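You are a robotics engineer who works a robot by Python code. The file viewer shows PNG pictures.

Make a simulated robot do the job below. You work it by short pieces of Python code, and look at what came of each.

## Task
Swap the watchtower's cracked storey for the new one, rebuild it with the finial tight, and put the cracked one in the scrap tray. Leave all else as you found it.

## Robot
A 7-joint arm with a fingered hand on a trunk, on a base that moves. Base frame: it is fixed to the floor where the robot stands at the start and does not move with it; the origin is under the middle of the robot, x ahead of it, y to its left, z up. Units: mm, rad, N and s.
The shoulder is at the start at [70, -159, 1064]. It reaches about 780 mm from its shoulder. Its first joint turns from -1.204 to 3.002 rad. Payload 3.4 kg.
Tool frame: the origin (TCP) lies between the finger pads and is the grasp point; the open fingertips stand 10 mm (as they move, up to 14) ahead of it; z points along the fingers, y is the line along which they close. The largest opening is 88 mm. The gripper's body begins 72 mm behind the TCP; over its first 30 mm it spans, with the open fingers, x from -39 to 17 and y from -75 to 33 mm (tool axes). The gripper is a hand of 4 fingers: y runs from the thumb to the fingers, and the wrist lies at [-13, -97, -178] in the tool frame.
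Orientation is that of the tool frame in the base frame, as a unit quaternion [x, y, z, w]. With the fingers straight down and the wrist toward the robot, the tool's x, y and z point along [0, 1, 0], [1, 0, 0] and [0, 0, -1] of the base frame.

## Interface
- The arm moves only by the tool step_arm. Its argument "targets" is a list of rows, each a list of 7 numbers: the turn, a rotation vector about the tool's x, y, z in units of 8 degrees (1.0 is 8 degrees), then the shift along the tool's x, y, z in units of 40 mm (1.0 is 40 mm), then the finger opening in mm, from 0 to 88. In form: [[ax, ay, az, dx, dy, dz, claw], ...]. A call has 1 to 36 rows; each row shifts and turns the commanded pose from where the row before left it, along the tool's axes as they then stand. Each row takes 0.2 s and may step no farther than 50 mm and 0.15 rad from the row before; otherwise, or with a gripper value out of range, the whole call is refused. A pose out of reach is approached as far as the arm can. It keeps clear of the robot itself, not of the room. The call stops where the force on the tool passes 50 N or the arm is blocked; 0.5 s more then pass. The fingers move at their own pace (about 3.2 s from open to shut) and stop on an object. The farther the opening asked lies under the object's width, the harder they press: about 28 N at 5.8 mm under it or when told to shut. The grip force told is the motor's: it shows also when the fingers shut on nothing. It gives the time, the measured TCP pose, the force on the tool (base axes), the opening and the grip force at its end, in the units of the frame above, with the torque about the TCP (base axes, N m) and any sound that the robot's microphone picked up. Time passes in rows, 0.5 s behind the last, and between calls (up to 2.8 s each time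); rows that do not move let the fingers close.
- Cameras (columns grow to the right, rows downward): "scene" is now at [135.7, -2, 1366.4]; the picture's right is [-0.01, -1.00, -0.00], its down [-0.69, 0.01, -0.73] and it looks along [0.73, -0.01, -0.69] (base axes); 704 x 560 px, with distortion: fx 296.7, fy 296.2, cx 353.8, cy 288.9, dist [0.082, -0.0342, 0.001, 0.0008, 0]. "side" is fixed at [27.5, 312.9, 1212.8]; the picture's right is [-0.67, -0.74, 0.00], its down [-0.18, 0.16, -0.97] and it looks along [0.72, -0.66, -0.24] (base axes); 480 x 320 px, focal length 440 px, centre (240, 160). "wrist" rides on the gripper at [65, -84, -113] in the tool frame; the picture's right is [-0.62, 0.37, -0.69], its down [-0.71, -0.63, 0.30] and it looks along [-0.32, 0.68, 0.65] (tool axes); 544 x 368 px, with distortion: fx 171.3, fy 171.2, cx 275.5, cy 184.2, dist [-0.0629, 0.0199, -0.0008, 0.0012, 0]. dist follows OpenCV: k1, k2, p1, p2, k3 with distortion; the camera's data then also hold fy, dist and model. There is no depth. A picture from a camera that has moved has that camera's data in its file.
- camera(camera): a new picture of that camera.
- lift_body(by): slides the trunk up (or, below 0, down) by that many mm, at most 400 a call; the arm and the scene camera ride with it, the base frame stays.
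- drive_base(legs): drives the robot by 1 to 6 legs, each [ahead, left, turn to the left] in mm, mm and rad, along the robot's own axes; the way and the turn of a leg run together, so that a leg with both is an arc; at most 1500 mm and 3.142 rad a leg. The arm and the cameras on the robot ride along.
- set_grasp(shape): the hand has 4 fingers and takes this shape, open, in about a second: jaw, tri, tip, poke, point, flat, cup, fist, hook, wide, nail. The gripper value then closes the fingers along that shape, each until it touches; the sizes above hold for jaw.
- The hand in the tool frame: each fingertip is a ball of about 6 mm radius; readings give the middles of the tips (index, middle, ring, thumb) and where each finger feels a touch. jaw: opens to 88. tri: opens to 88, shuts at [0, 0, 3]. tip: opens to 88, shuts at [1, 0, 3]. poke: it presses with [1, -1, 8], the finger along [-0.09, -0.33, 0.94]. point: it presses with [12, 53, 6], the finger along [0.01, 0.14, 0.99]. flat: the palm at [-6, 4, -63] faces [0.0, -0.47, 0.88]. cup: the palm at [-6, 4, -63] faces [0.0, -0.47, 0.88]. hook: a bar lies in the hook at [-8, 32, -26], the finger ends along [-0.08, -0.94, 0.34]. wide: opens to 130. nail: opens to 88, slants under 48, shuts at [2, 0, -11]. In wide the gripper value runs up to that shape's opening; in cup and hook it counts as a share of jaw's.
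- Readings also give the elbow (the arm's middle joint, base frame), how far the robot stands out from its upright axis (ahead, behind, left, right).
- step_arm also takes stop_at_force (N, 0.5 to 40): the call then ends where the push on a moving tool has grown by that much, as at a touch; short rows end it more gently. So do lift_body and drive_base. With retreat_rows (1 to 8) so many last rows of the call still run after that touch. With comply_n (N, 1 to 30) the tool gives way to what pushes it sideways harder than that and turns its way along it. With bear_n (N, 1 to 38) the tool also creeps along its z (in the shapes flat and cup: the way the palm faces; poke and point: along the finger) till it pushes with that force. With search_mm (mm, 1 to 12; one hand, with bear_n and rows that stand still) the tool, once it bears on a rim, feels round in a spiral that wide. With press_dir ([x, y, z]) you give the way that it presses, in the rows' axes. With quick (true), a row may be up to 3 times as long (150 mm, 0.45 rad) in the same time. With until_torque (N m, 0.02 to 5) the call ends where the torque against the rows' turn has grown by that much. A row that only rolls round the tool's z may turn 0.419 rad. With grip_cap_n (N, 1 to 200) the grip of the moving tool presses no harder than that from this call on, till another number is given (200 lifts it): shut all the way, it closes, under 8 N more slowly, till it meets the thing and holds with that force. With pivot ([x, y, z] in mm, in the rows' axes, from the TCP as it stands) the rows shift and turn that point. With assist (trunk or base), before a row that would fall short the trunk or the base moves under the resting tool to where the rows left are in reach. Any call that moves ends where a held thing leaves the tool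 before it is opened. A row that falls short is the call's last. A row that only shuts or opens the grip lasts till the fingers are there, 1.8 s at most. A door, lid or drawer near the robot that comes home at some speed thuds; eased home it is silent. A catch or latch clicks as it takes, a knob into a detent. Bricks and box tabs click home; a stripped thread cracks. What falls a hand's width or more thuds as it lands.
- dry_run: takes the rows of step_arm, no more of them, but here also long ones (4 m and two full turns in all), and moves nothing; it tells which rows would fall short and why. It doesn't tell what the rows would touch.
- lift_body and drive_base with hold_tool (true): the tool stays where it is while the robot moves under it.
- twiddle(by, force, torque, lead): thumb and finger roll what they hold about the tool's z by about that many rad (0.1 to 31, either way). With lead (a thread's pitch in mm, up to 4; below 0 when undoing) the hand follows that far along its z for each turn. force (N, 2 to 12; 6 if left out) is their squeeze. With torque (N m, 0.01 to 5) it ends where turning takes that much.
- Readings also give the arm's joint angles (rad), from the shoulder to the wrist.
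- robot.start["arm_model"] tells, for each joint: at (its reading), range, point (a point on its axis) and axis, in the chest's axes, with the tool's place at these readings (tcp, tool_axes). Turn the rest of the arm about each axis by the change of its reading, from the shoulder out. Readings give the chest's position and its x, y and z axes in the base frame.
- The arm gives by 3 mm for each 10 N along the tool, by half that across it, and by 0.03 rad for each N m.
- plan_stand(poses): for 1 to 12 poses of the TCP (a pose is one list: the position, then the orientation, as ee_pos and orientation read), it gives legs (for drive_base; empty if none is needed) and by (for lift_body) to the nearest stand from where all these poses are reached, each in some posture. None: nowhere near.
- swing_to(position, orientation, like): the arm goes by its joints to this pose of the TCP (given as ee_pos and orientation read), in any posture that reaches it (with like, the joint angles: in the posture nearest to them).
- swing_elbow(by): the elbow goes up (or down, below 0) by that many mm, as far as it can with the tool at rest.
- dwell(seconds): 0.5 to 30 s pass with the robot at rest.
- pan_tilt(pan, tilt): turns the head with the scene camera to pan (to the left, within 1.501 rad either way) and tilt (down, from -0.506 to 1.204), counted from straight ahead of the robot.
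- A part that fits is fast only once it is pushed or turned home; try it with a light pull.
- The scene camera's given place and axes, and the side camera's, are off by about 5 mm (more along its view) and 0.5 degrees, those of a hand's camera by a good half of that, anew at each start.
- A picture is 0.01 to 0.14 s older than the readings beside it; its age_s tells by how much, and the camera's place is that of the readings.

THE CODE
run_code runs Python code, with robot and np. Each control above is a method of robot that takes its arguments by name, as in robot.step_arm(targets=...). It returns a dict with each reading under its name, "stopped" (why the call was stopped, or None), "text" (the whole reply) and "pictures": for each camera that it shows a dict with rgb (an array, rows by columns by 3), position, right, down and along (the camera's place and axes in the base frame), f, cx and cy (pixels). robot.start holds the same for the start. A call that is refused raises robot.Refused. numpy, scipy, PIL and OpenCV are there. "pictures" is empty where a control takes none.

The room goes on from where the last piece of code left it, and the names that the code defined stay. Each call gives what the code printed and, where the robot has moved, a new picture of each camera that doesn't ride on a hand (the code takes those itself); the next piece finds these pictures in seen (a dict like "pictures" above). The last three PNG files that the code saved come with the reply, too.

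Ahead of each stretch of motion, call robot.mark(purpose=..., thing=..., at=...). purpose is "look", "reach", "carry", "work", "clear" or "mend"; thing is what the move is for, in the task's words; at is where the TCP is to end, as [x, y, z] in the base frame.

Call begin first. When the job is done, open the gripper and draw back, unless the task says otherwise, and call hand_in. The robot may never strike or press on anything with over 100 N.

Request:
begin()

```text
The code runs in /workdir/runs/start0.
time: 0.0
ee_pos: [434.5, -337.4, 1063.5]
orientation: [0.707, 0.707, 0.0, 0.001]
force: [-0.3, 0.4, -0.4]
ft_torque: [0.01, 0.01, 0.02]
opening: 87.5
grip_force: 0.0
shape: jaw
fingertips: [[5.0, 49.1, 1.9], [-8.7, 50.1, 3.4], [-22.7, 49.1, -0.4], [-0.7, -50.2, 1.2]]
joint angles: [2.683, -0.323, -1.033, 1.929, -1.895, 1.089, 1.737]
elbow: [202.1, -92.4, 1301.7]
trunk travel left (down, up): [-686.0, 154.0]
robot x, y, heading: [1.5, -3.4, 0.0]
stands out: [498.0, 225.0, 222.0, 392.0]
chest position: [2.0, -0.1, 1063.4]
chest axes: [[1.0, 0.0, -0.0004], [0.0, 1.0, 0.001], [0.0004, -0.001, 1.0]]
head pan, tilt: [-0.007, 0.756]
at 0 s; pictures: scene, side
```

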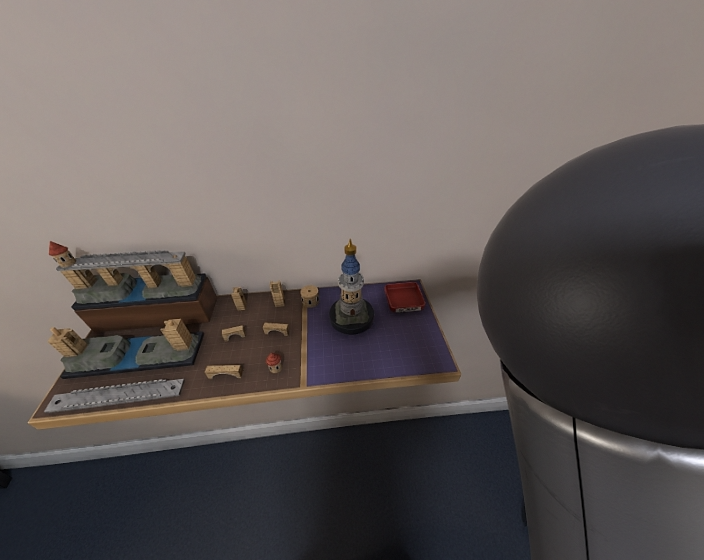

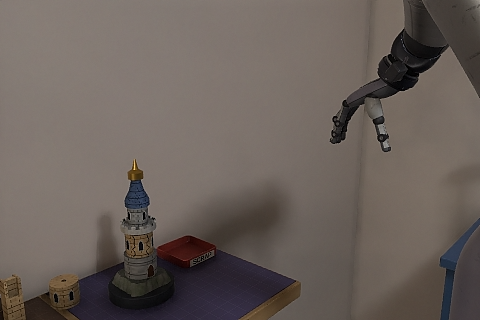

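```python
from PIL import Image
import cv2
st=robot.start
for k,v in st.items():
    if k not in('pictures','text'): print(k,v)
for k,p in st['pictures'].items():
    print(k,{a:b for a,b in p.items() if a!='rgb'})
def crop(p,box,s,name):
    rgb=p['rgb'] if isinstance(p,dict) else p
    im=Image.fromarray(rgb).crop(box)
    im=im.resize((im.width*s,im.height*s),Image.BICUBIC); im.save(name)
crop(st['pictures']['scene'],(280,225,460,400),6,'a.png')
crop(st['pictures']['side'],(30,145,240,320),5,'b.png')
w=robot.camera(camera='wrist')
print(w['text'])
Image.fromarray(w['pictures']['wrist']['rgb']).resize((1088,736)).save('c.png')
```

```text
stopped None
time 0.0
ee_pos [434.5, -337.4, 1063.5]
orientation [0.707, 0.707, 0.0, 0.001]
force [-0.3, 0.4, -0.4]
ft_torque [0.01, 0.01, 0.02]
opening 87.5
grip_force 0.0
shape jaw
fingertips [[5.0, 49.1, 1.9], [-8.7, 50.1, 3.4], [-22.7, 49.1, -0.4], [-0.7, -50.2, 1.2]]
joint angles [2.683, -0.323, -1.033, 1.929, -1.895, 1.089, 1.737]
elbow [202.1, -92.4, 1301.7]
trunk travel left (down, up) [-686.0, 154.0]
robot x, y, heading [1.5, -3.4, 0.0]
stands out [498.0, 225.0, 222.0, 392.0]
chest position [2.0, -0.1, 1063.4]
chest axes [[1.0, 0.0, -0.0004], [0.0, 1.0, 0.001], [0.0004, -0.001, 1.0]]
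head pan, tilt [-0.007, 0.756]
arm_model {'at': [2.68327, -0.32219, -1.03254, 1.92841, -1.89473, 1.08874, 1.73695], 'range': [[-1.15192, 2.96706], [-0.40143, 2.56563], [-2.56563, 2.56563], [0.03491, 2.51327], [-2.86234, 2.86234], [-2.00713, 2.00713], [-3.00197, 3.00197]], 'point': [[69.6, -91.1, 0.4], [69.6, -157.7, 0.5], [104.8, -131.1, 71.8], [203.5, -92.2, 238.9], [257.6, -173.6, 235.5], [336.4, -347.3, 179.7], [369.6, -347.4, 135.8]], 'axis': [[0.0, -1.0, 0.001], [0.897, -0.0004, -0.4421], [0.4194, 0.3175, 0.8505], [0.6983, 0.4858, -0.5257], [0.3966, -0.874, -0.2808], [0.7871, 0.1664, 0.5939], [0.6024, -0.0007, -0.7982]], 'slides': [False, False, False, False, False, False, False], 'tcp': [433.4, -334.9, 2.0], 'tool_axes': [[-0.0004, 1.0, -0.0011], [1.0, 0.0004, 0.0007], [0.0007, -0.0011, -1.0]]}
scene {'position': array([ 135.7,   -2. , 1366.4]), 'right': array([-0.0078, -1.    , -0.001 ]), 'down': array([-0.6863,  0.0061, -0.7273]), 'along': array([ 0.7273, -0.005 , -0.6863]), 'f': 296.7, 'cx': 353.8, 'cy': 288.9, 'fy': 296.2, 'dist': array([ 0.082 , -0.0342,  0.001 ,  0.0008,  0.    ]), 'model': 'radial', 'age_s': 0.064}
wrist {'position': array([ 349.1, -272.3, 1177.4]), 'right': array([ 0.3692, -0.6191,  0.6932]), 'down': array([-0.6294, -0.7153, -0.3036]), 'along': array([ 0.6839, -0.3242, -0.6537]), 'f': 171.3, 'cx': 275.5, 'cy': 184.2, 'fy': 171.2, 'dist': array([-0.0629,  0.0199, -0.0008,  0.0012,  0.    ]), 'model': 'radial', 'age_s': 0.079}
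side {'position': array([  27.5,  312.9, 1212.8]), 'right': array([-0.6748, -0.738 ,  0.    ]), 'down': array([-0.1768,  0.1617, -0.9709]), 'along': array([ 0.7165, -0.6551, -0.2396]), 'f': 439.6, 'cx': 240.0, 'cy': 160.0, 'age_s': 0.074}
taken
at 0 s; pictures: a.png, b.png, c.png
```

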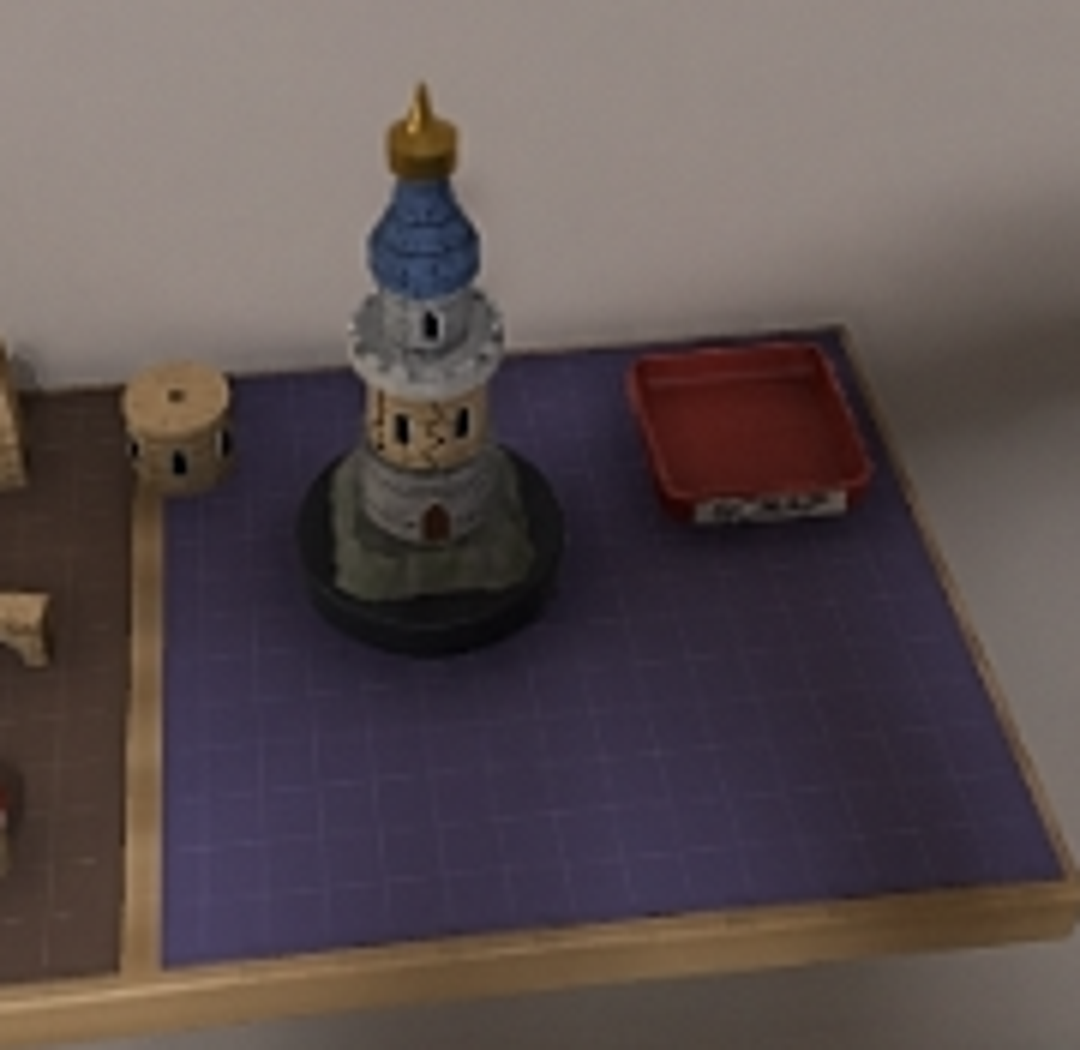

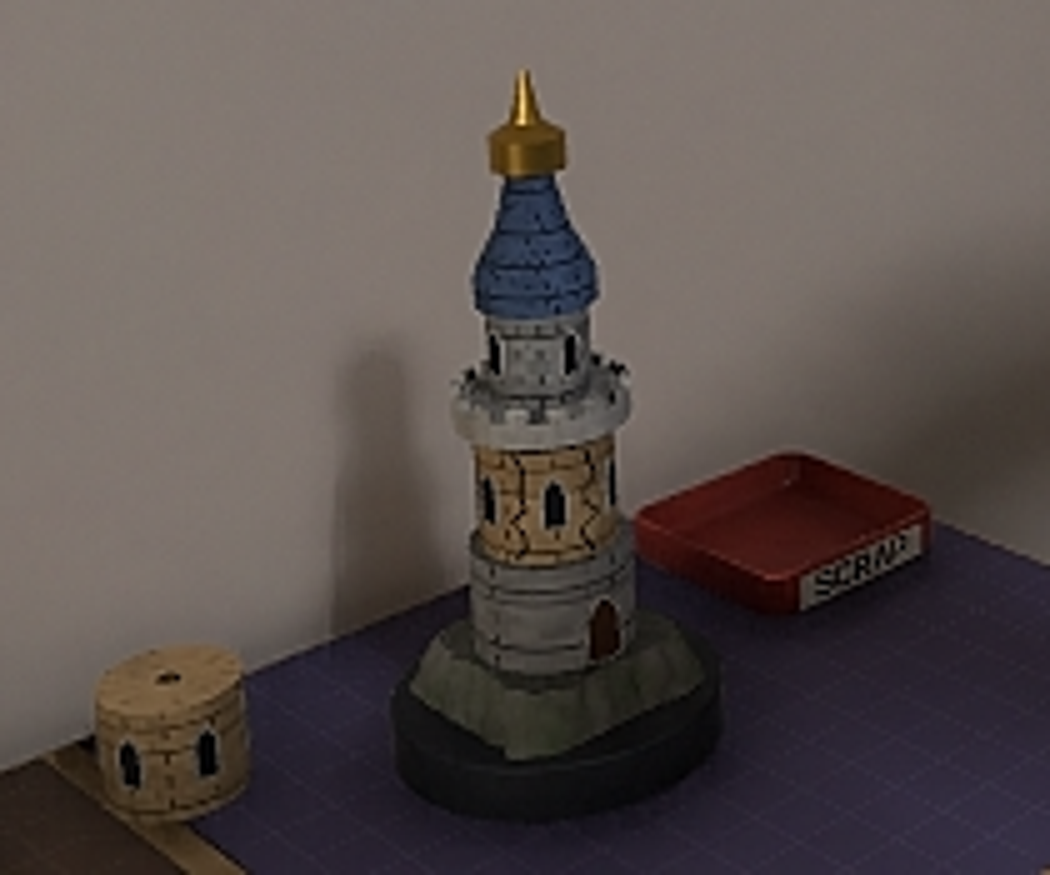

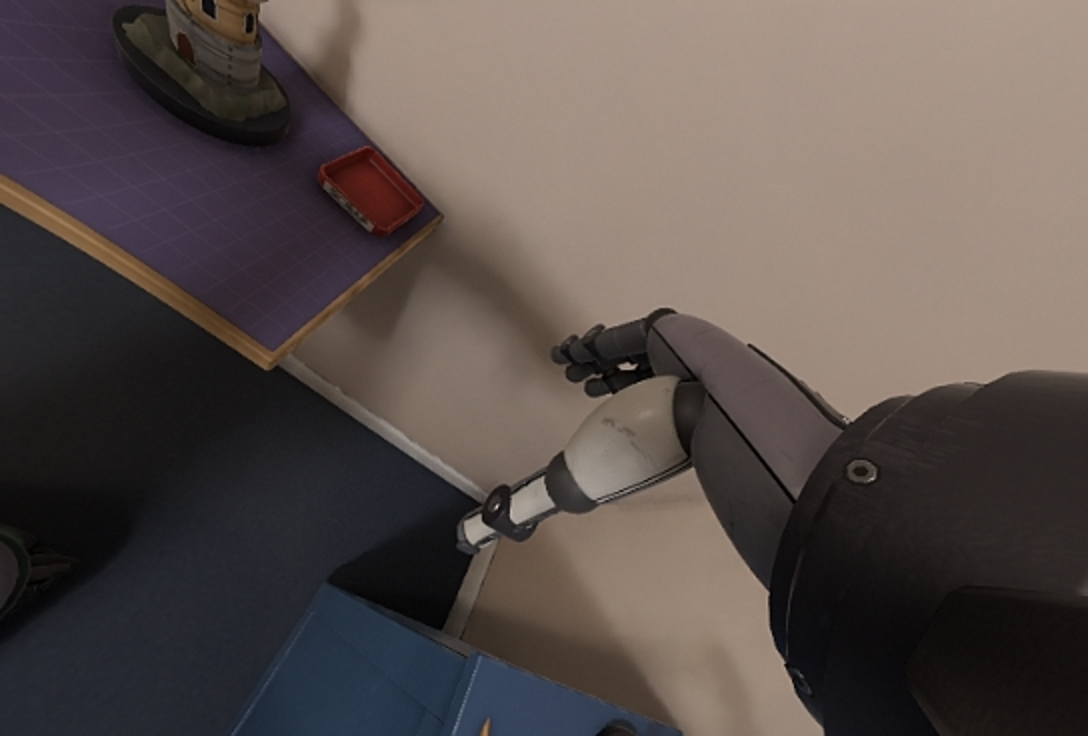

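```python
from scipy.spatial.transform import Rotation as Rot
from scipy.optimize import least_squares
np.set_printoptions(precision=2,suppress=True,linewidth=160)
def Kd(p):
    K=np.array([[p['f'],0,p['cx']],[0,p.get('fy',p['f']),p['cy']],[0,0,1.]])
    d=np.array(p.get('dist',np.zeros(5)),float)
    return K,d
def Rc(p):
    M=np.array([p['right'],p['down'],p['along']],float)
    u,s,vt=np.linalg.svd(M); return u@vt
def ray(p,uv):
    K,d=Kd(p)
    n=cv2.undistortPointsIter(np.array([[uv]],float),K,d,None,None,(3,100,1e-9))[0,0]
    v=Rc(p).T@np.array([n[0],n[1],1.]); return np.array(p['position'],float),v/np.linalg.norm(v)
def proj(p,X):
    K,d=Kd(p); X=np.atleast_2d(np.array(X,float))
    c=(X-np.array(p['position']))@Rc(p).T
    uv,_=cv2.projectPoints(c,np.zeros(3),np.zeros(3),K,d)
    return uv[:,0]
def tri(*obs):
    A=np.zeros((3,3));b=np.zeros(3);rs=[]
    for p,uv in obs:
        o,v=ray(p,uv);M=np.eye(3)-np.outer(v,v);A+=M;b+=M@o;rs.append((o,M))
    X=np.linalg.solve(A,b)
    return X,[round(float(np.linalg.norm(M@(X-o))),1) for o,M in rs]
def onz(p,uv,z):
    o,v=ray(p,uv);return o+v*(z-o[2])/v[2]
S0=st['pictures']['scene'];D0=st['pictures']['side'];W0=st['pictures']['wrist']
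def a(x,y): return (280+x/6-.5,225+y/6-.5)
def b(x,y): return (30+x/5-.5,145+y/5-.5)
def c(x,y): return (x/2-.5,y/2-.5)
print('tip',tri((S0,a(421,82)),(D0,b(523,68))))
print('new hole',tri((S0,a(177,396)),(D0,b(169,678))))
print('door top',tri((S0,a(436,503)),(D0,b(607,598))))
print('table corner',tri((S0,(461,372)),(D0,(300.5,282)),(W0,c(272,360))))
print('tray label tl',tri((S0,a(697,504)),(D0,b(801,577))))
print('tray label tr',tri((S0,a(846,491)),(D0,b(921,524))))
print('tray label bl',tri((S0,a(696,524)),(D0,b(801,610))))
print('tray label br',tri((S0,a(843,513)),(D0,b(921,556))))
```

```text
tip (array([ 597.65,    2.63, 1059.73]), [0.6, 0.6])
new hole (array([653.15, 102.64, 875.31]), [1.3, 1.3])
door top (array([572.39,  -1.22, 897.14]), [0.4, 0.4])
table corner (array([ 453.97, -213.43,  837.94]), [2.0, 2.2, 2.6])
tray label tl (array([ 612.08, -102.75,  854.39]), [1.5, 1.5])
tray label tr (array([ 618.8 , -162.25,  853.67]), [0.9, 0.9])
tray label bl (array([ 614.3 , -103.92,  840.34]), [1.5, 1.5])
tray label br (array([ 620.1 , -163.28,  839.73]), [1.1, 1.1])
at 0 s; pictures: none, as the robot has not moved
```

```python
def avg(cam,n=8):
    ps=[robot.camera(camera=cam)['pictures'][cam] for i in range(n)]
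    p=dict(ps[-1]); p['rgb']=np.clip(np.mean([q['rgb'].astype(float) for q in ps],0),0,255).astype(np.uint8)
    return p
from PIL import ImageDraw
def zoom(p,box,s,name,gamma=0.7,grid=10,pts=None,lines=None):
    rgb=p['rgb'].astype(float)/255
    rgb=(rgb**gamma*255).astype(np.uint8)
    im=Image.fromarray(rgb).crop(box); im=im.resize((im.width*s,im.height*s),Image.BICUBIC)
    d=ImageDraw.Draw(im)
    T=lambda u,v:((u-box[0]+.5)*s,(v-box[1]+.5)*s)
    if grid:
        for u in range(-(-box[0]//grid)*grid,box[2],grid):
            x,_=T(u,0); d.line([(x,0),(x,8)],fill=(255,255,0)); d.text((x+2,8),str(u),fill=(255,255,0))
        for v in range(-(-box[1]//grid)*grid,box[3],grid):
            _,y=T(0,v); d.line([(0,y),(8,y)],fill=(255,255,0)); d.text((10,y-5),str(v),fill=(255,255,0))
    if pts is not None:
        for u,v in pts:
            x,y=T(u,v); d.ellipse([x-2,y-2,x+2,y+2],fill=(0,255,0))
    if lines is not None:
        for L in lines:
            d.line([T(u,v) for u,v in L],fill=(0,255,0))
    im.save(name)
S0=avg('scene');D0=avg('side');W0=avg('wrist')
zoom(D0,(105,152,170,245),12,'a.png')
zoom(D0,(40,215,190,320),8,'b.png')
zoom(S0,(295,232,385,340),10,'c.png')
```

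```text
at 0 s; pictures: a.png, b.png, c.png
```

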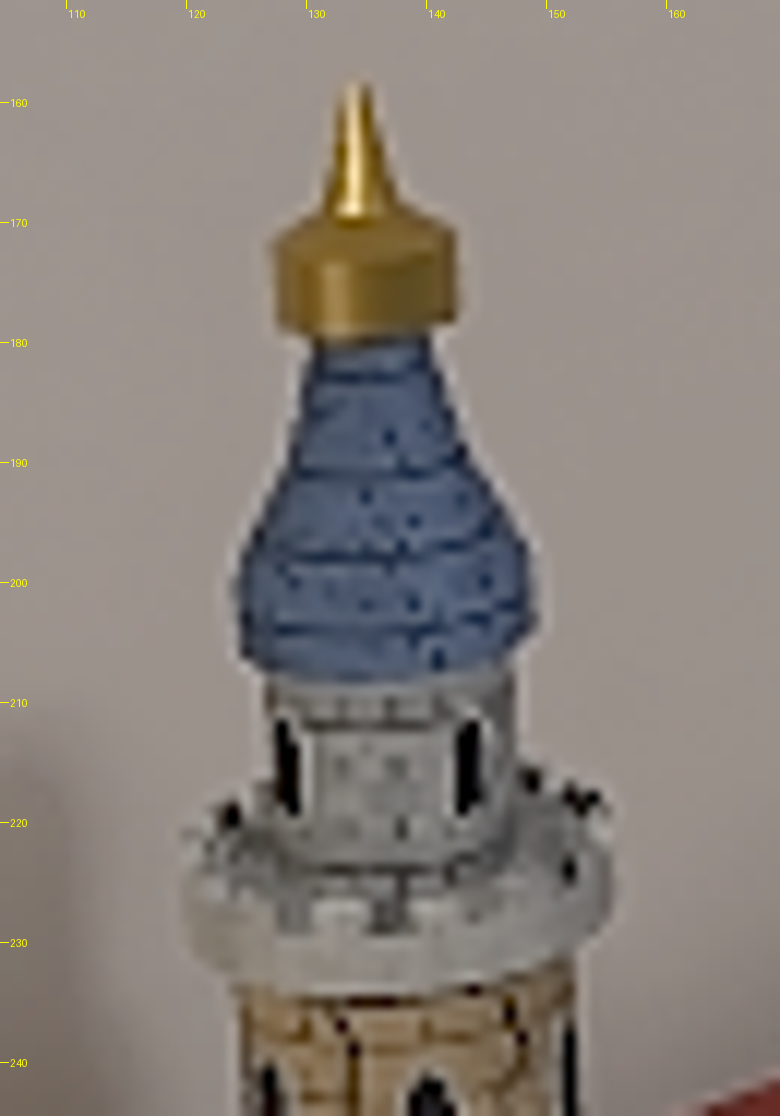

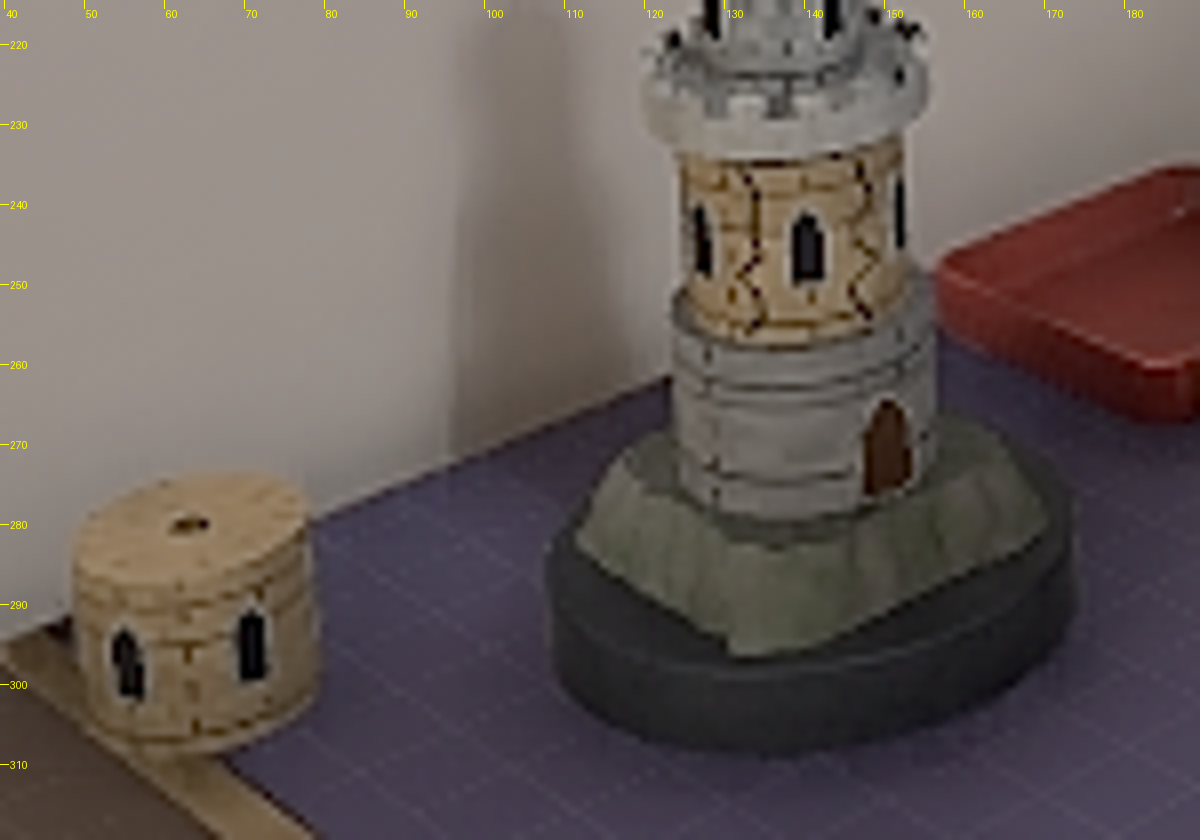

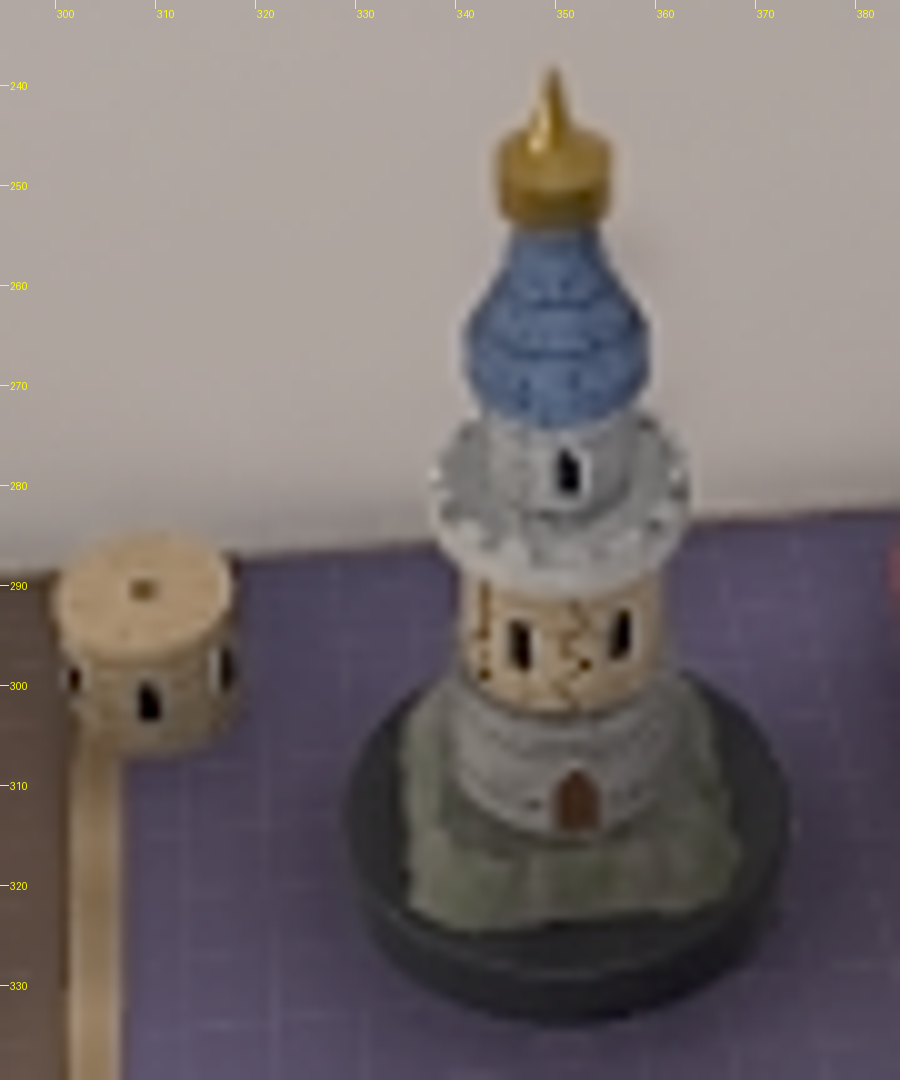

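```python
def circ(c,z,r,n=48):
    t=np.linspace(0,2*np.pi,n); return np.c_[c[0]+r*np.cos(t),c[1]+r*np.sin(t),np.full(n,z)]
print(tri((S0,(349.8,238.2)),(D0,(134.0,158.3))))
print(tri((S0,(308.9,290.4)),(D0,(63.2,279.9))))
C=(597.7,2.6)
prof=[(838,50),(856,50),(910,24),(946,21),(947,27),(957,27),(982,17),(990,18),(1026,11),(1036,11),(1060,1)]
for nm,p,box,s in(('a.png',D0,(100,152,180,250),11),('b.png',D0,(40,215,190,320),8),('c.png',S0,(295,232,385,340),10)):
    L=[proj(p,circ(C,z,r)) for z,r in prof]+[proj(p,circ((653.2,102.6),z,21)) for z in(839,875)]
    zoom(p,box,s,nm,lines=L)
```

```text
(array([ 598.33,    2.42, 1059.24]), [0.7, 0.7])
(array([653.  , 102.81, 875.78]), [1.3, 1.3])
at 0 s; pictures: a.png, b.png, c.png
```

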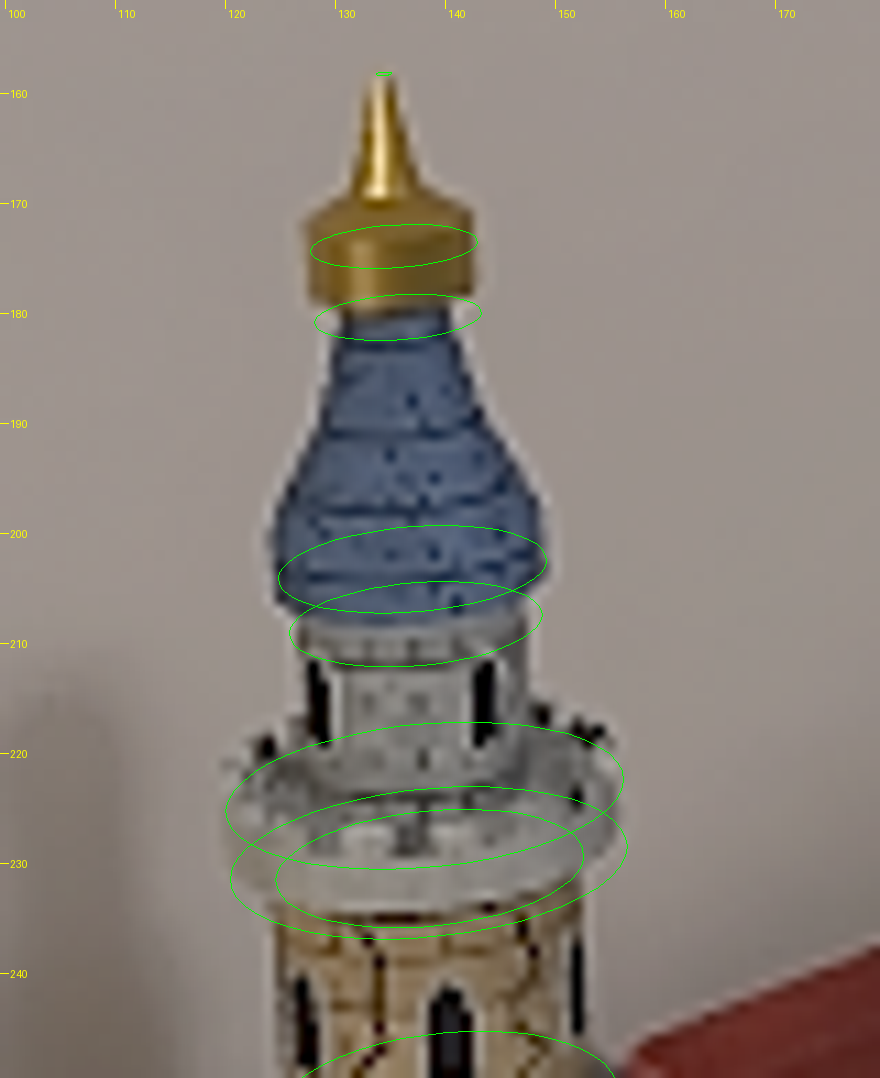

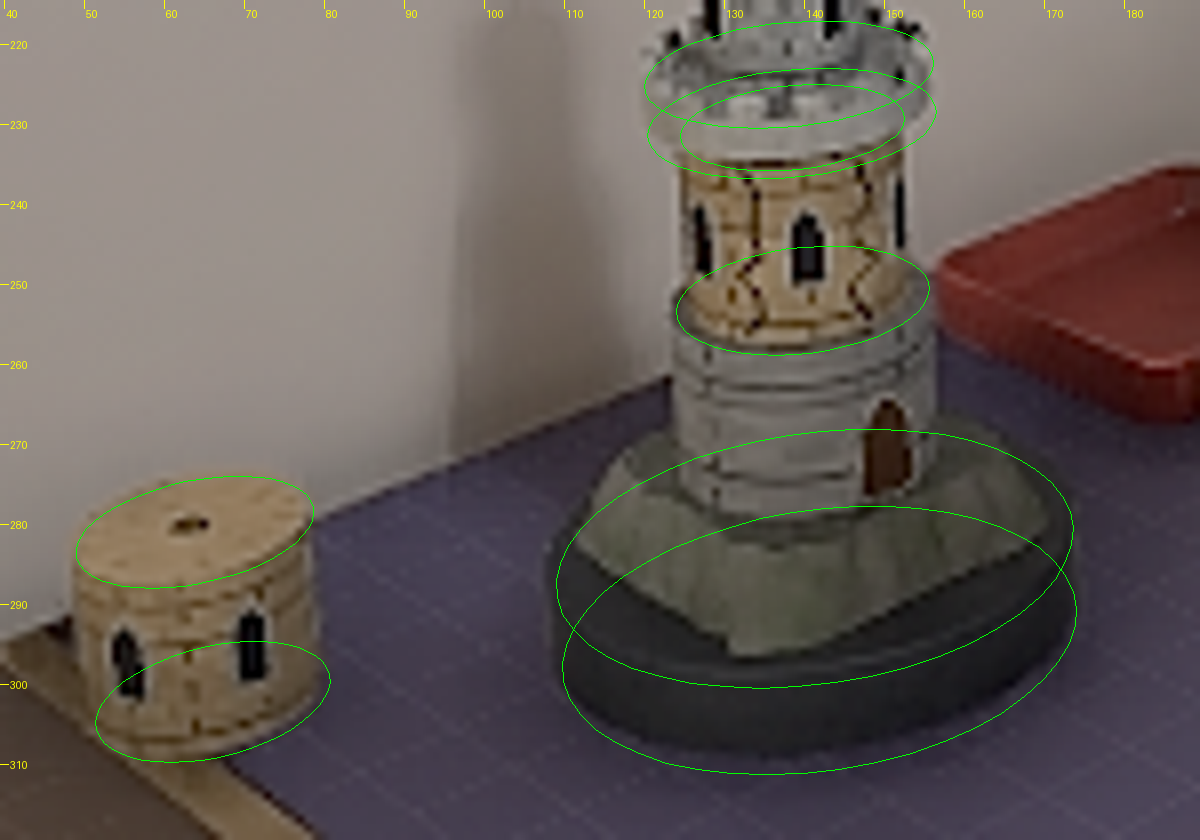

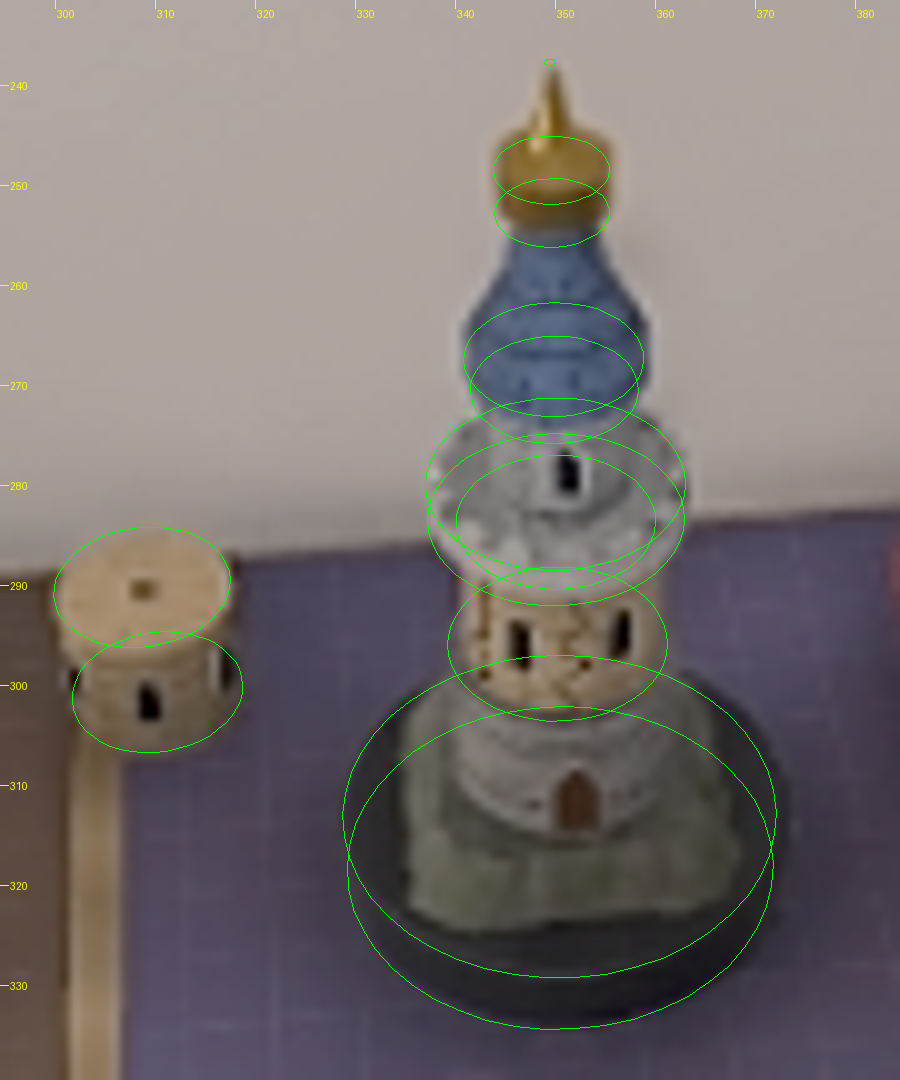

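```python
for nm,uv in dict(backL=(244,291),backM=(322,286.5),backR=(420,279),frontR=(461,372),frontM=(303,388),pier=(279,305),arch=(288,336),turret=(275,372)).items(): print(nm,onz(S0,uv,840))
for nm,uv in dict(t1=a(632,358),t2=a(815,343),t3=a(872,485),t4=a(668,500)).items(): print(nm,onz(S0,uv,857))
for uv in((200,446),(480,413)): print('skirting',onz(S0,uv,0))
R0=np.array([[0,1,0],[1,0,0],[0,0,-1.]]).T
def ori(yaw=0,tilt=0,pitch=0):
    # yaw about base z; tilt about tool y (tool x rises)
    return Rot.from_euler('z',yaw,degrees=True)*Rot.from_matrix(R0)*Rot.from_euler('x',pitch,degrees=True)*Rot.from_euler('y',tilt,degrees=True)
print(ori(0,35).as_matrix().T)
last=dict(st)
def pose(r=None):
    r=r or last
    return np.array(r['ee_pos'],float),Rot.from_quat(r['orientation'])
def row(p0,r0,p1,r1,g):
    return list((r0.inv()*r1).as_rotvec()/np.radians(8))+list(r0.inv().apply(np.array(p1)-p0)/40)+[float(g)]
def dry(wps):
    p,r=pose();rows=[]
    for q,s in wps:
        rows.append(row(p,r,np.array(q,float),s,50));p,r=np.array(q,float),s
    return robot.dry_run(targets=rows)
d=dry([((598,2,1100),ori()),((598,2,1037),ori()),((598,2,1080),ori()),((510,-150,1000),ori()),((510,-150,848),ori()),((598,-40,1080),ori(-20,35)),((598,2,940),ori(-20,35)),((598,2,1080),ori(-20,35)),((650,-130,870),ori(-20,35)),((653,103,1080),ori(-60,35)),((653,103,865),ori(-60,35))])
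print(d)
p,r=pose()
tips=p+r.apply(np.array(st['fingertips']))
zoom(D0,(320,80,410,160),10,'a.png',pts=proj(D0,tips))
zoom(W0,(210,140,370,290),6,'b.png',pts=proj(W0,tips))
```

```text
backL [688.36 273.49 840.  ]
backM [703.41  76.97 840.  ]
backR [ 730.56 -182.67  840.  ]
frontR [ 453.22 -214.77  840.  ]
frontM [420.63  92.56 840.  ]
pier [638.02 176.7  840.  ]
arch [543.51 140.28 840.  ]
turret [455.36 151.83 840.  ]
t1 [692.39 -84.71 857.  ]
t2 [ 701.17 -163.26  857.  ]
t3 [ 617.72 -172.18  857.  ]
t4 [610.15 -91.78 857.  ]
skirting [625.24 643.47   0.  ]
skirting [ 752.23 -581.34    0.  ]
[[ 0.    0.82  0.57]
 [ 1.    0.    0.  ]
 [ 0.    0.57 -0.82]]
{'stopped': None, 'text': "would fall short: row 1, 2, 3, 4, 5, 6, 7, 8, 9, 10 (row 1: the arm would meet the robot's body; short by 312.0 mm and 0.0 rad; another posture of the arm reaches the last pose; with assist the robot looks for a place from which the rows are in reach)\nfingertips at the last pose, as now bent (base frame): [[681.0, 65.0, 868.0], [672.0, 59.0, 859.0], [661.0, 52.0, 853.0], [627.0, 148.0, 866.0]]", 'would fall short': "row 1, 2, 3, 4, 5, 6, 7, 8, 9, 10 (row 1: the arm would meet the robot's body; short by 312.0 mm and 0.0 rad; another posture of the arm reaches the last pose; with assist the robot looks for a place from which the rows are in reach)", 'fingertips at the last pose, as now bent (base frame)': [[681.0, 65.0, 868.0], [672.0, 59.0, 859.0], [661.0, 52.0, 853.0], [627.0, 148.0, 866.0]], 'pictures': {}}
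at 0 s; pictures: scene, side, a.png, b.png
```

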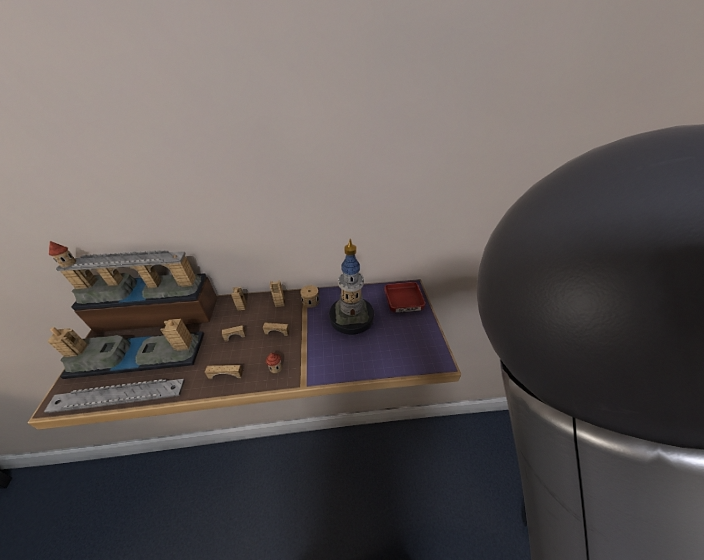

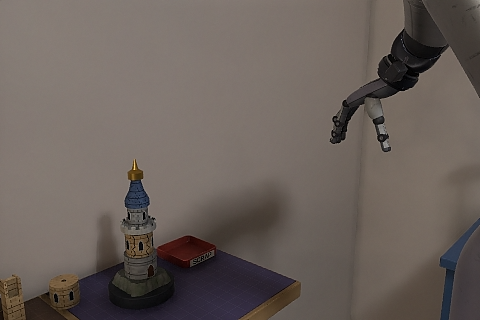

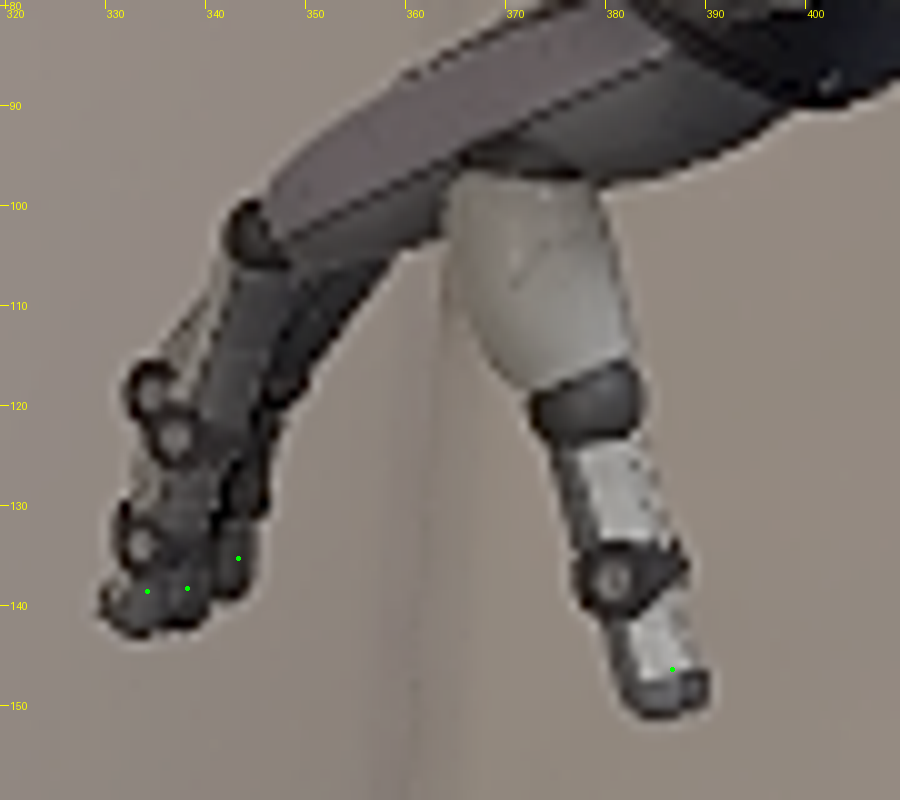

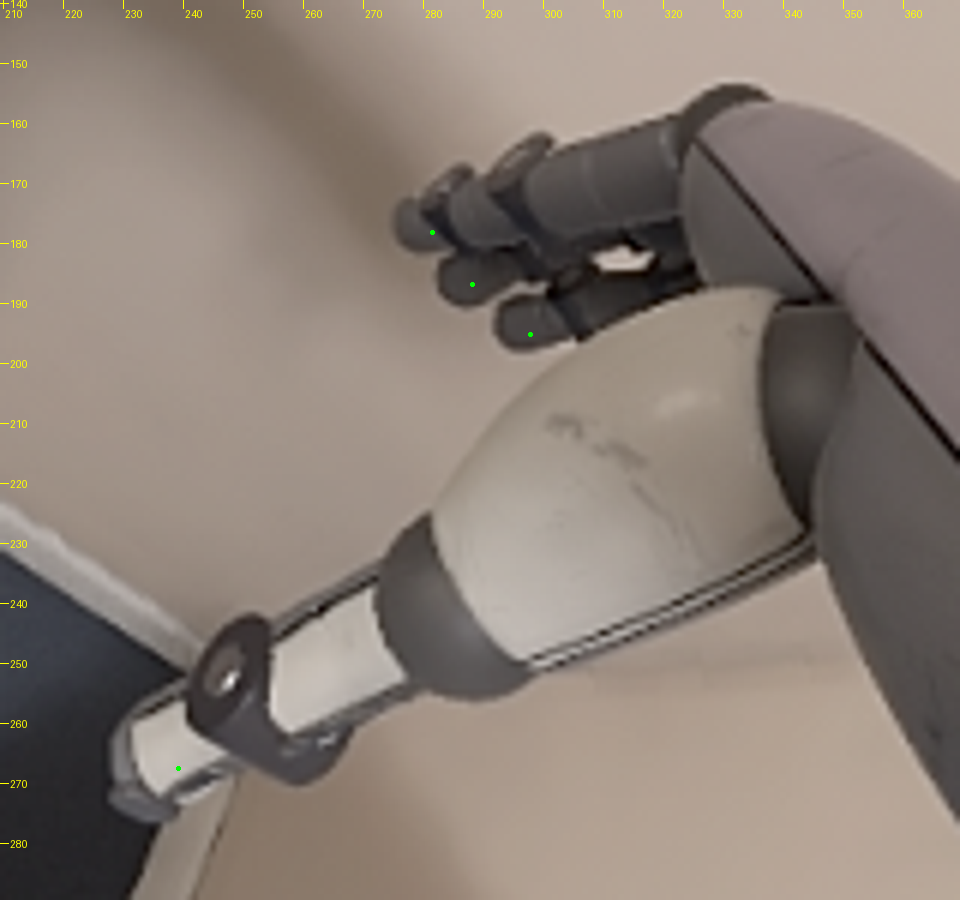

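```python
AM=st['arm_model']; Q0=np.array(AM['at']); RNG=np.array(AM['range']); PT=np.array(AM['point']); AX=np.array(AM['axis']); AX/=np.linalg.norm(AX,axis=1)[:,None]
def fk(q,chest):
    R=np.eye(3);t=np.zeros(3);pts=[]
    for i in range(7):
        pts.append(R@PT[i]+t+chest)
        Ri=Rot.from_rotvec(AX[i]*(q[i]-Q0[i])).as_matrix()
        t=t+R@(PT[i]-Ri@PT[i]);R=R@Ri
    return R@np.array(AM['tcp'])+t+chest,Rot.from_matrix(R@np.array(AM['tool_axes']).T),np.array(pts)
def ik(p,r,chest,q0,w=1e-3):
    def f(q):
        a,b_,_=fk(q,chest)
        return np.r_[(a-p)/100,(b_*r.inv()).as_rotvec(),w*(q-q0)]
    s=least_squares(f,np.clip(q0,RNG[:,0]+1e-3,RNG[:,1]-1e-3),bounds=(RNG[:,0],RNG[:,1]))
    return s.x,np.linalg.norm(s.fun[:6])
rng=np.random.default_rng(0)
for dz in (0,130):
  ch=np.array([2,0,1063.4+dz])
  for yaw in (0,30):
    print('dz',dz,'yaw',yaw);sol=[]
    for i in range(25):
        q,e=ik(np.array([598,2,1080.]),ori(yaw),ch,rng.uniform(RNG[:,0],RNG[:,1]))
        if e<2e-3: sol.append(np.r_[q,fk(q,ch)[2][3]])
    for s in sorted(sol,key=lambda s:s[0]): print(s)
```

```text
dz 0 yaw 0
[   1.46    0.08    2.5     1.28    0.53    1.9    -2.53  352.61 -163.2  1055.47]
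[   1.51    0.14    2.4     1.28    0.65    1.86   -2.46  352.07 -177.41 1067.44]
[   1.79    0.32    1.9     1.28    1.13    1.62   -2.26  337.19 -219.6  1132.4 ]
[   1.85    0.33    1.81    1.27   -1.94   -1.57    0.9   332.95 -222.94 1144.52]
[   2.09    0.34    1.42    1.28    1.51    1.35   -2.19  310.66 -225.36 1195.55]
[   2.11    0.34    1.38    1.27   -1.6    -1.33    0.95  308.11 -224.31 1200.59]
[   2.16    0.33    1.32    1.27   -1.55   -1.29    0.95  303.68 -222.31 1208.89]
[   2.17    0.33    1.3     1.28    1.61    1.28   -2.19  302.33 -221.76 1211.27]
[   2.19    0.32    1.26    1.28    1.64    1.26   -2.2   299.92 -220.38 1215.56]
[   2.3     0.28    1.07    1.27   -1.34   -1.15    0.93  285.99 -209.44 1238.3 ]
[   2.36    0.24    0.98    1.27   -1.24   -1.09    0.91  278.43 -201.74 1249.2 ]
[   2.49    0.13    0.73    1.27   -0.97   -0.94    0.82  258.37 -174.99 1273.36]
[   2.54    0.07    0.63    1.28    2.3     0.89   -2.37  250.24 -161.54 1280.99]
[   2.68   -0.4    -0.02    1.28   -2.85    0.75   -3.    211.06  -49.29 1282.65]
[   2.68   -0.4    -0.02    1.28   -2.86    0.75   -3.    211.19  -50.1  1282.97]
dz 0 yaw 30
[   1.56    0.28    2.31    1.24    1.08    1.63   -2.89  346.55 -214.22 1080.49]
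[   1.67    0.36    2.09    1.24   -1.88   -1.51    0.3   339.48 -231.94 1106.21]
[   1.8     0.41    1.87    1.24    1.44    1.39   -2.81  330.47 -243.22 1132.71]
[   1.86    0.42    1.77    1.24    1.52    1.34   -2.81  325.69 -246.34 1145.4 ]
[   2.08    0.42    1.41    1.24    1.8     1.15   -2.82  307.03 -247.08 1188.97]
[   2.22    0.38    1.16    1.24   -1.13   -1.03    0.27  292.67 -238.26 1217.83]
[   2.24    0.38    1.12    1.24    2.05    1.01   -2.89  290.31 -236.35 1222.14]
[   2.39    0.28    0.85    1.24   -0.79   -0.88    0.14  273.03 -215.32 1251.41]
[   2.61   -0.4    -0.21    1.24    0.89   -0.91   -0.75  227.29  -53.76 1273.69]
[   2.61   -0.4    -0.21    1.24   -2.26    0.91    2.39  227.17  -53.75 1273.77]
[   2.61   -0.4    -0.21    1.24   -2.26    0.91    2.39  227.17  -53.75 1273.77]
[   2.62   -0.13    0.17    1.24    0.3    -0.76   -0.46  234.74 -117.25 1289.3 ]
dz 130 yaw 0
[   1.34    0.34    2.1     1.49   -2.39   -1.61    0.9   339.44 -228.78 1146.17]
[   1.41    0.38    2.      1.49   -2.31   -1.56    0.95  339.68 -236.55 1162.49]
[   1.9     0.42    1.32    1.49    1.29    1.18   -1.97  326.46 -246.25 1273.07]
[   1.91    0.42    1.31    1.49    1.3     1.18   -1.97  325.9  -245.67 1275.48]
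[   2.02    0.38    1.16    1.49    1.4     1.07   -1.95  319.41 -237.44 1300.15]
[   2.12    0.33    1.      1.49    1.52    0.97   -1.93  311.56 -224.92 1324.12]
[   2.15    0.31    0.97    1.49    1.54    0.94   -1.93  309.74 -221.71 1329.01]
[   2.18    0.29    0.91    1.49    1.59    0.9    -1.93  306.29 -215.38 1337.6 ]
[   2.21    0.27    0.87    1.49   -1.51   -0.87    1.21  303.73 -210.3  1343.58]
[   2.27    0.22    0.78    1.49   -1.43   -0.8     1.2   297.54 -197.78 1356.39]
[   2.4     0.05    0.54    1.49   -1.12   -0.6     1.11  279.26 -156.17 1383.46]
[   2.51   -0.24    0.23    1.49   -0.39   -0.39    0.66  253.23  -85.65 1396.08]
[   2.52   -0.25    0.21    1.49   -0.34   -0.39    0.62  251.97  -81.86 1395.82]
[   2.54   -0.4     0.06    1.49    0.17   -0.38    0.24  241.1   -47.2  1389.13]
[   2.54   -0.4     0.06    1.49    0.18   -0.38    0.23  240.93  -46.65 1388.96]
dz 130 yaw 30
[   1.26    0.39    2.24    1.46    0.97    1.45   -2.83  331.88 -242.97 1130.24]
[   1.58    0.52    1.76    1.46   -1.85   -1.18    0.44  328.36 -272.09 1201.26]
[   1.7     0.53    1.58    1.46    1.4     1.07   -2.67  324.97 -274.62 1228.49]
[   2.08    0.44    1.03    1.46   -1.35   -0.75    0.46  309.14 -254.71 1308.9 ]
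[   2.08    0.44    1.03    1.46    1.8     0.74   -2.68  308.93 -254.45 1309.55]
[   2.17    0.38    0.88    1.46   -1.2    -0.65    0.41  302.95 -240.75 1330.42]
[   2.18    0.38    0.87    1.46    1.95    0.64   -2.73  302.61 -240.09 1331.4 ]
[   2.36    0.16    0.52    1.46   -0.58   -0.43    0.07  284.8  -187.81 1374.72]
[   2.42    0.03    0.35    1.46   -0.11   -0.38   -0.26  275.72 -155.17 1387.26]
[   2.48   -0.4    -0.11    1.46    1.09   -0.59   -1.05  253.52  -51.22 1379.98]
[   2.48   -0.4    -0.11    1.46    1.09   -0.59   -1.05  253.52  -51.22 1379.98]
[   2.48   -0.4    -0.11    1.46   -2.05    0.59    2.09  253.45  -51.21 1380.04]
[   2.48   -0.21    0.09    1.46    0.68   -0.45   -0.82  261.95  -96.28 1391.52]
[   2.48   -0.25    0.05    1.46    0.79   -0.48   -0.89  259.8   -85.69 1389.99]
at 0 s; pictures: none, as the robot has not moved
```

```python
ch=np.array([2,0,1063.4])
for like in ([2.11,0.34,1.38,1.27,-1.6,-1.33,0.95],[2.39,0.28,0.85,1.24,-1.1,-1,0.9],[2.09,0.34,1.42,1.28,1.51,1.35,-2.19]):
    q1,e=ik(np.array([575,-40,1110.]),ori(0),ch,np.array(like))
    print(q1,e)
    for s in np.linspace(0,1,9):
        p,r,pts=fk(Q0+(q1-Q0)*s,ch);print('  ',p,r.as_matrix()[:,2],pts[3])
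q=np.array([2.11,0.34,1.38,1.27,-1.6,-1.33,0.95])
W=[((598,2,1100),ori()),((598,2,1037),ori()),((510,-150,1000),ori()),((510,-150,848),ori()),((598,-40,1080),ori(-20,35)),((598,2,940),ori(-20,35)),((598,2,1080),ori(-20,35)),((650,-130,870),ori(-20,35)),((653,103,1080),ori(-60,35)),((653,103,865),ori(-60,35))]
for p,r in W:
    q,e=ik(np.array(p,float),r,ch,q);print(p,q,round(e,4),fk(q,ch)[2][3])
print(robot.plan_stand(poses=[list(map(float,p))+list(r.as_quat()) for p,r in W])['text'])
```

```text
[ 2.18  0.48  1.41  1.39 -1.57 -1.39  0.91] 2.0090099641032885e-07
   [ 435.4 -334.9 1065.4] [ 0. -0. -1.] [ 205.5  -92.2 1302.3]
   [ 502.31 -306.87  996.12] [-0.   -0.1  -0.99] [ 227.88 -114.55 1293.61]
   [ 556.92 -251.85  941.79] [ 0.05 -0.16 -0.99] [ 246.97 -135.35 1282.54]
   [ 596.26 -181.18  912.62] [ 0.12 -0.18 -0.98] [ 262.5  -155.11 1270.31]
   [ 619.77 -110.09  913.43] [ 0.19 -0.17 -0.97] [ 274.47 -174.55 1257.85]
   [628.47 -53.26 942.05] [ 0.21 -0.15 -0.97] [ 282.95 -194.44 1245.66]
   [623.6  -20.81 990.78] [ 0.19 -0.12 -0.97] [ 288.02 -215.44 1233.86]
   [ 605.78  -16.75 1049.75] [ 0.12 -0.07 -0.99] [ 289.64 -237.99 1222.23]
   [ 575.  -40. 1110.] [-0. -0. -1.] [ 287.65 -262.19 1210.39]
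[ 2.52  0.33  0.86  1.39 -1.12 -1.07  0.83] 2.0271810248259724e-07
   [ 435.4 -334.9 1065.4] [ 0. -0. -1.] [ 205.5  -92.2 1302.3]
   [ 502.94 -320.03 1032.14] [ 0.08 -0.1  -0.99] [ 216.54 -110.81 1300.22]
   [ 561.78 -287.51 1008.64] [ 0.18 -0.15 -0.97] [ 225.9  -128.44 1297.12]
   [ 607.02 -243.68  997.52] [ 0.25 -0.18 -0.95] [ 233.48 -145.3  1293.46]
   [ 635.6  -195.22  999.13] [ 0.29 -0.18 -0.94] [ 239.22 -161.65 1289.61]
   [ 646.27 -147.45 1012.22] [ 0.29 -0.17 -0.94] [ 243.1  -177.84 1285.79]
   [ 639.06 -103.83 1035.35] [ 0.23 -0.14 -0.96] [ 245.13 -194.23 1282.09]
   [ 614.82  -66.92 1067.93] [ 0.13 -0.08 -0.99] [ 245.32 -211.14 1278.42]
   [ 575.  -40. 1110.] [-0. -0. -1.] [ 243.67 -228.81 1274.59]
[ 2.16  0.49  1.45  1.39  1.55  1.41 -2.23] 1.882246813567183e-07
   [ 435.4 -334.9 1065.4] [ 0. -0. -1.] [ 205.5  -92.2 1302.3]
   [ 537.41 -235.51 1036.91] [ 0.29  0.14 -0.95] [ 228.72 -114.58 1293.05]
   [ 609.63 -138.11 1049.66] [ 0.61  0.33 -0.72] [ 248.49 -135.36 1281.31]
   [ 657.18  -78.67 1093.56] [ 0.86  0.34 -0.38] [ 264.56 -155.1  1268.39]
   [ 685.39  -71.17 1134.61] [ 0.98  0.09 -0.16] [ 276.93 -174.55 1255.25]
   [ 693.8   -93.89 1141.32] [ 0.93 -0.25 -0.27] [ 285.68 -194.51 1242.42]
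   [ 677.83 -105.84 1114.86] [ 0.69 -0.39 -0.61] [ 290.92 -215.69 1230.02]
   [ 636.27  -83.14 1091.16] [ 0.33 -0.25 -0.91] [ 292.59 -238.52 1217.81]
   [ 575.  -40. 1110.] [-0. -0. -1.] [ 290.53 -263.07 1205.4 ]
(598, 2, 1100) [ 2.14  0.32  1.4   1.22 -1.58 -1.36  0.91] 0.0 [ 305.98 -218.2  1206.95]
(598, 2, 1037) [ 2.06  0.38  1.34  1.37 -1.66 -1.27  1.03] 0.0 [ 313.07 -234.22 1185.95]
(510, -150, 1000) [ 2.13  1.02  1.29  1.99 -1.76 -1.27  1.  ] 0.0 [ 219.74 -381.47 1147.8 ]
(510, -150, 848) [ 1.84  1.03  1.14  2.06 -2.17 -1.03  1.24] 0.0 [ 234.35 -384.76 1095.71]
(598, -40, 1080) [ 2.01  0.74  1.49  1.66 -1.77 -1.07  1.59] 0.0 [ 276.85 -326.03 1156.61]
(598, 2, 940) [ 1.75  0.68  1.39  1.77 -2.16 -0.93  1.91] 0.0 [ 303.55 -312.19 1101.25]
(598, 2, 1080) [ 1.95  0.63  1.56  1.63 -1.83 -1.12  1.66] 0.0 [ 296.91 -299.74 1154.02]
(650, -130, 870) [ 1.58  0.87  1.38  1.52 -2.01 -0.61  1.48] 0.0 [ 273.95 -352.92 1060.75]
(653, 103, 1080) [ 1.98 -0.13  1.43  0.85 -1.98 -1.51  2.2 ] 0.0 [ 324.3   -93.54 1169.2 ]
(653, 103, 865) [ 1.64 -0.09  1.22  1.03 -2.21 -1.32  2.57] 0.0 [ 347.76 -105.63 1073.34]
legs: [[75.0, 75.0, 0.0]]
by: 100.0
at 0 s; pictures: scene, side
```

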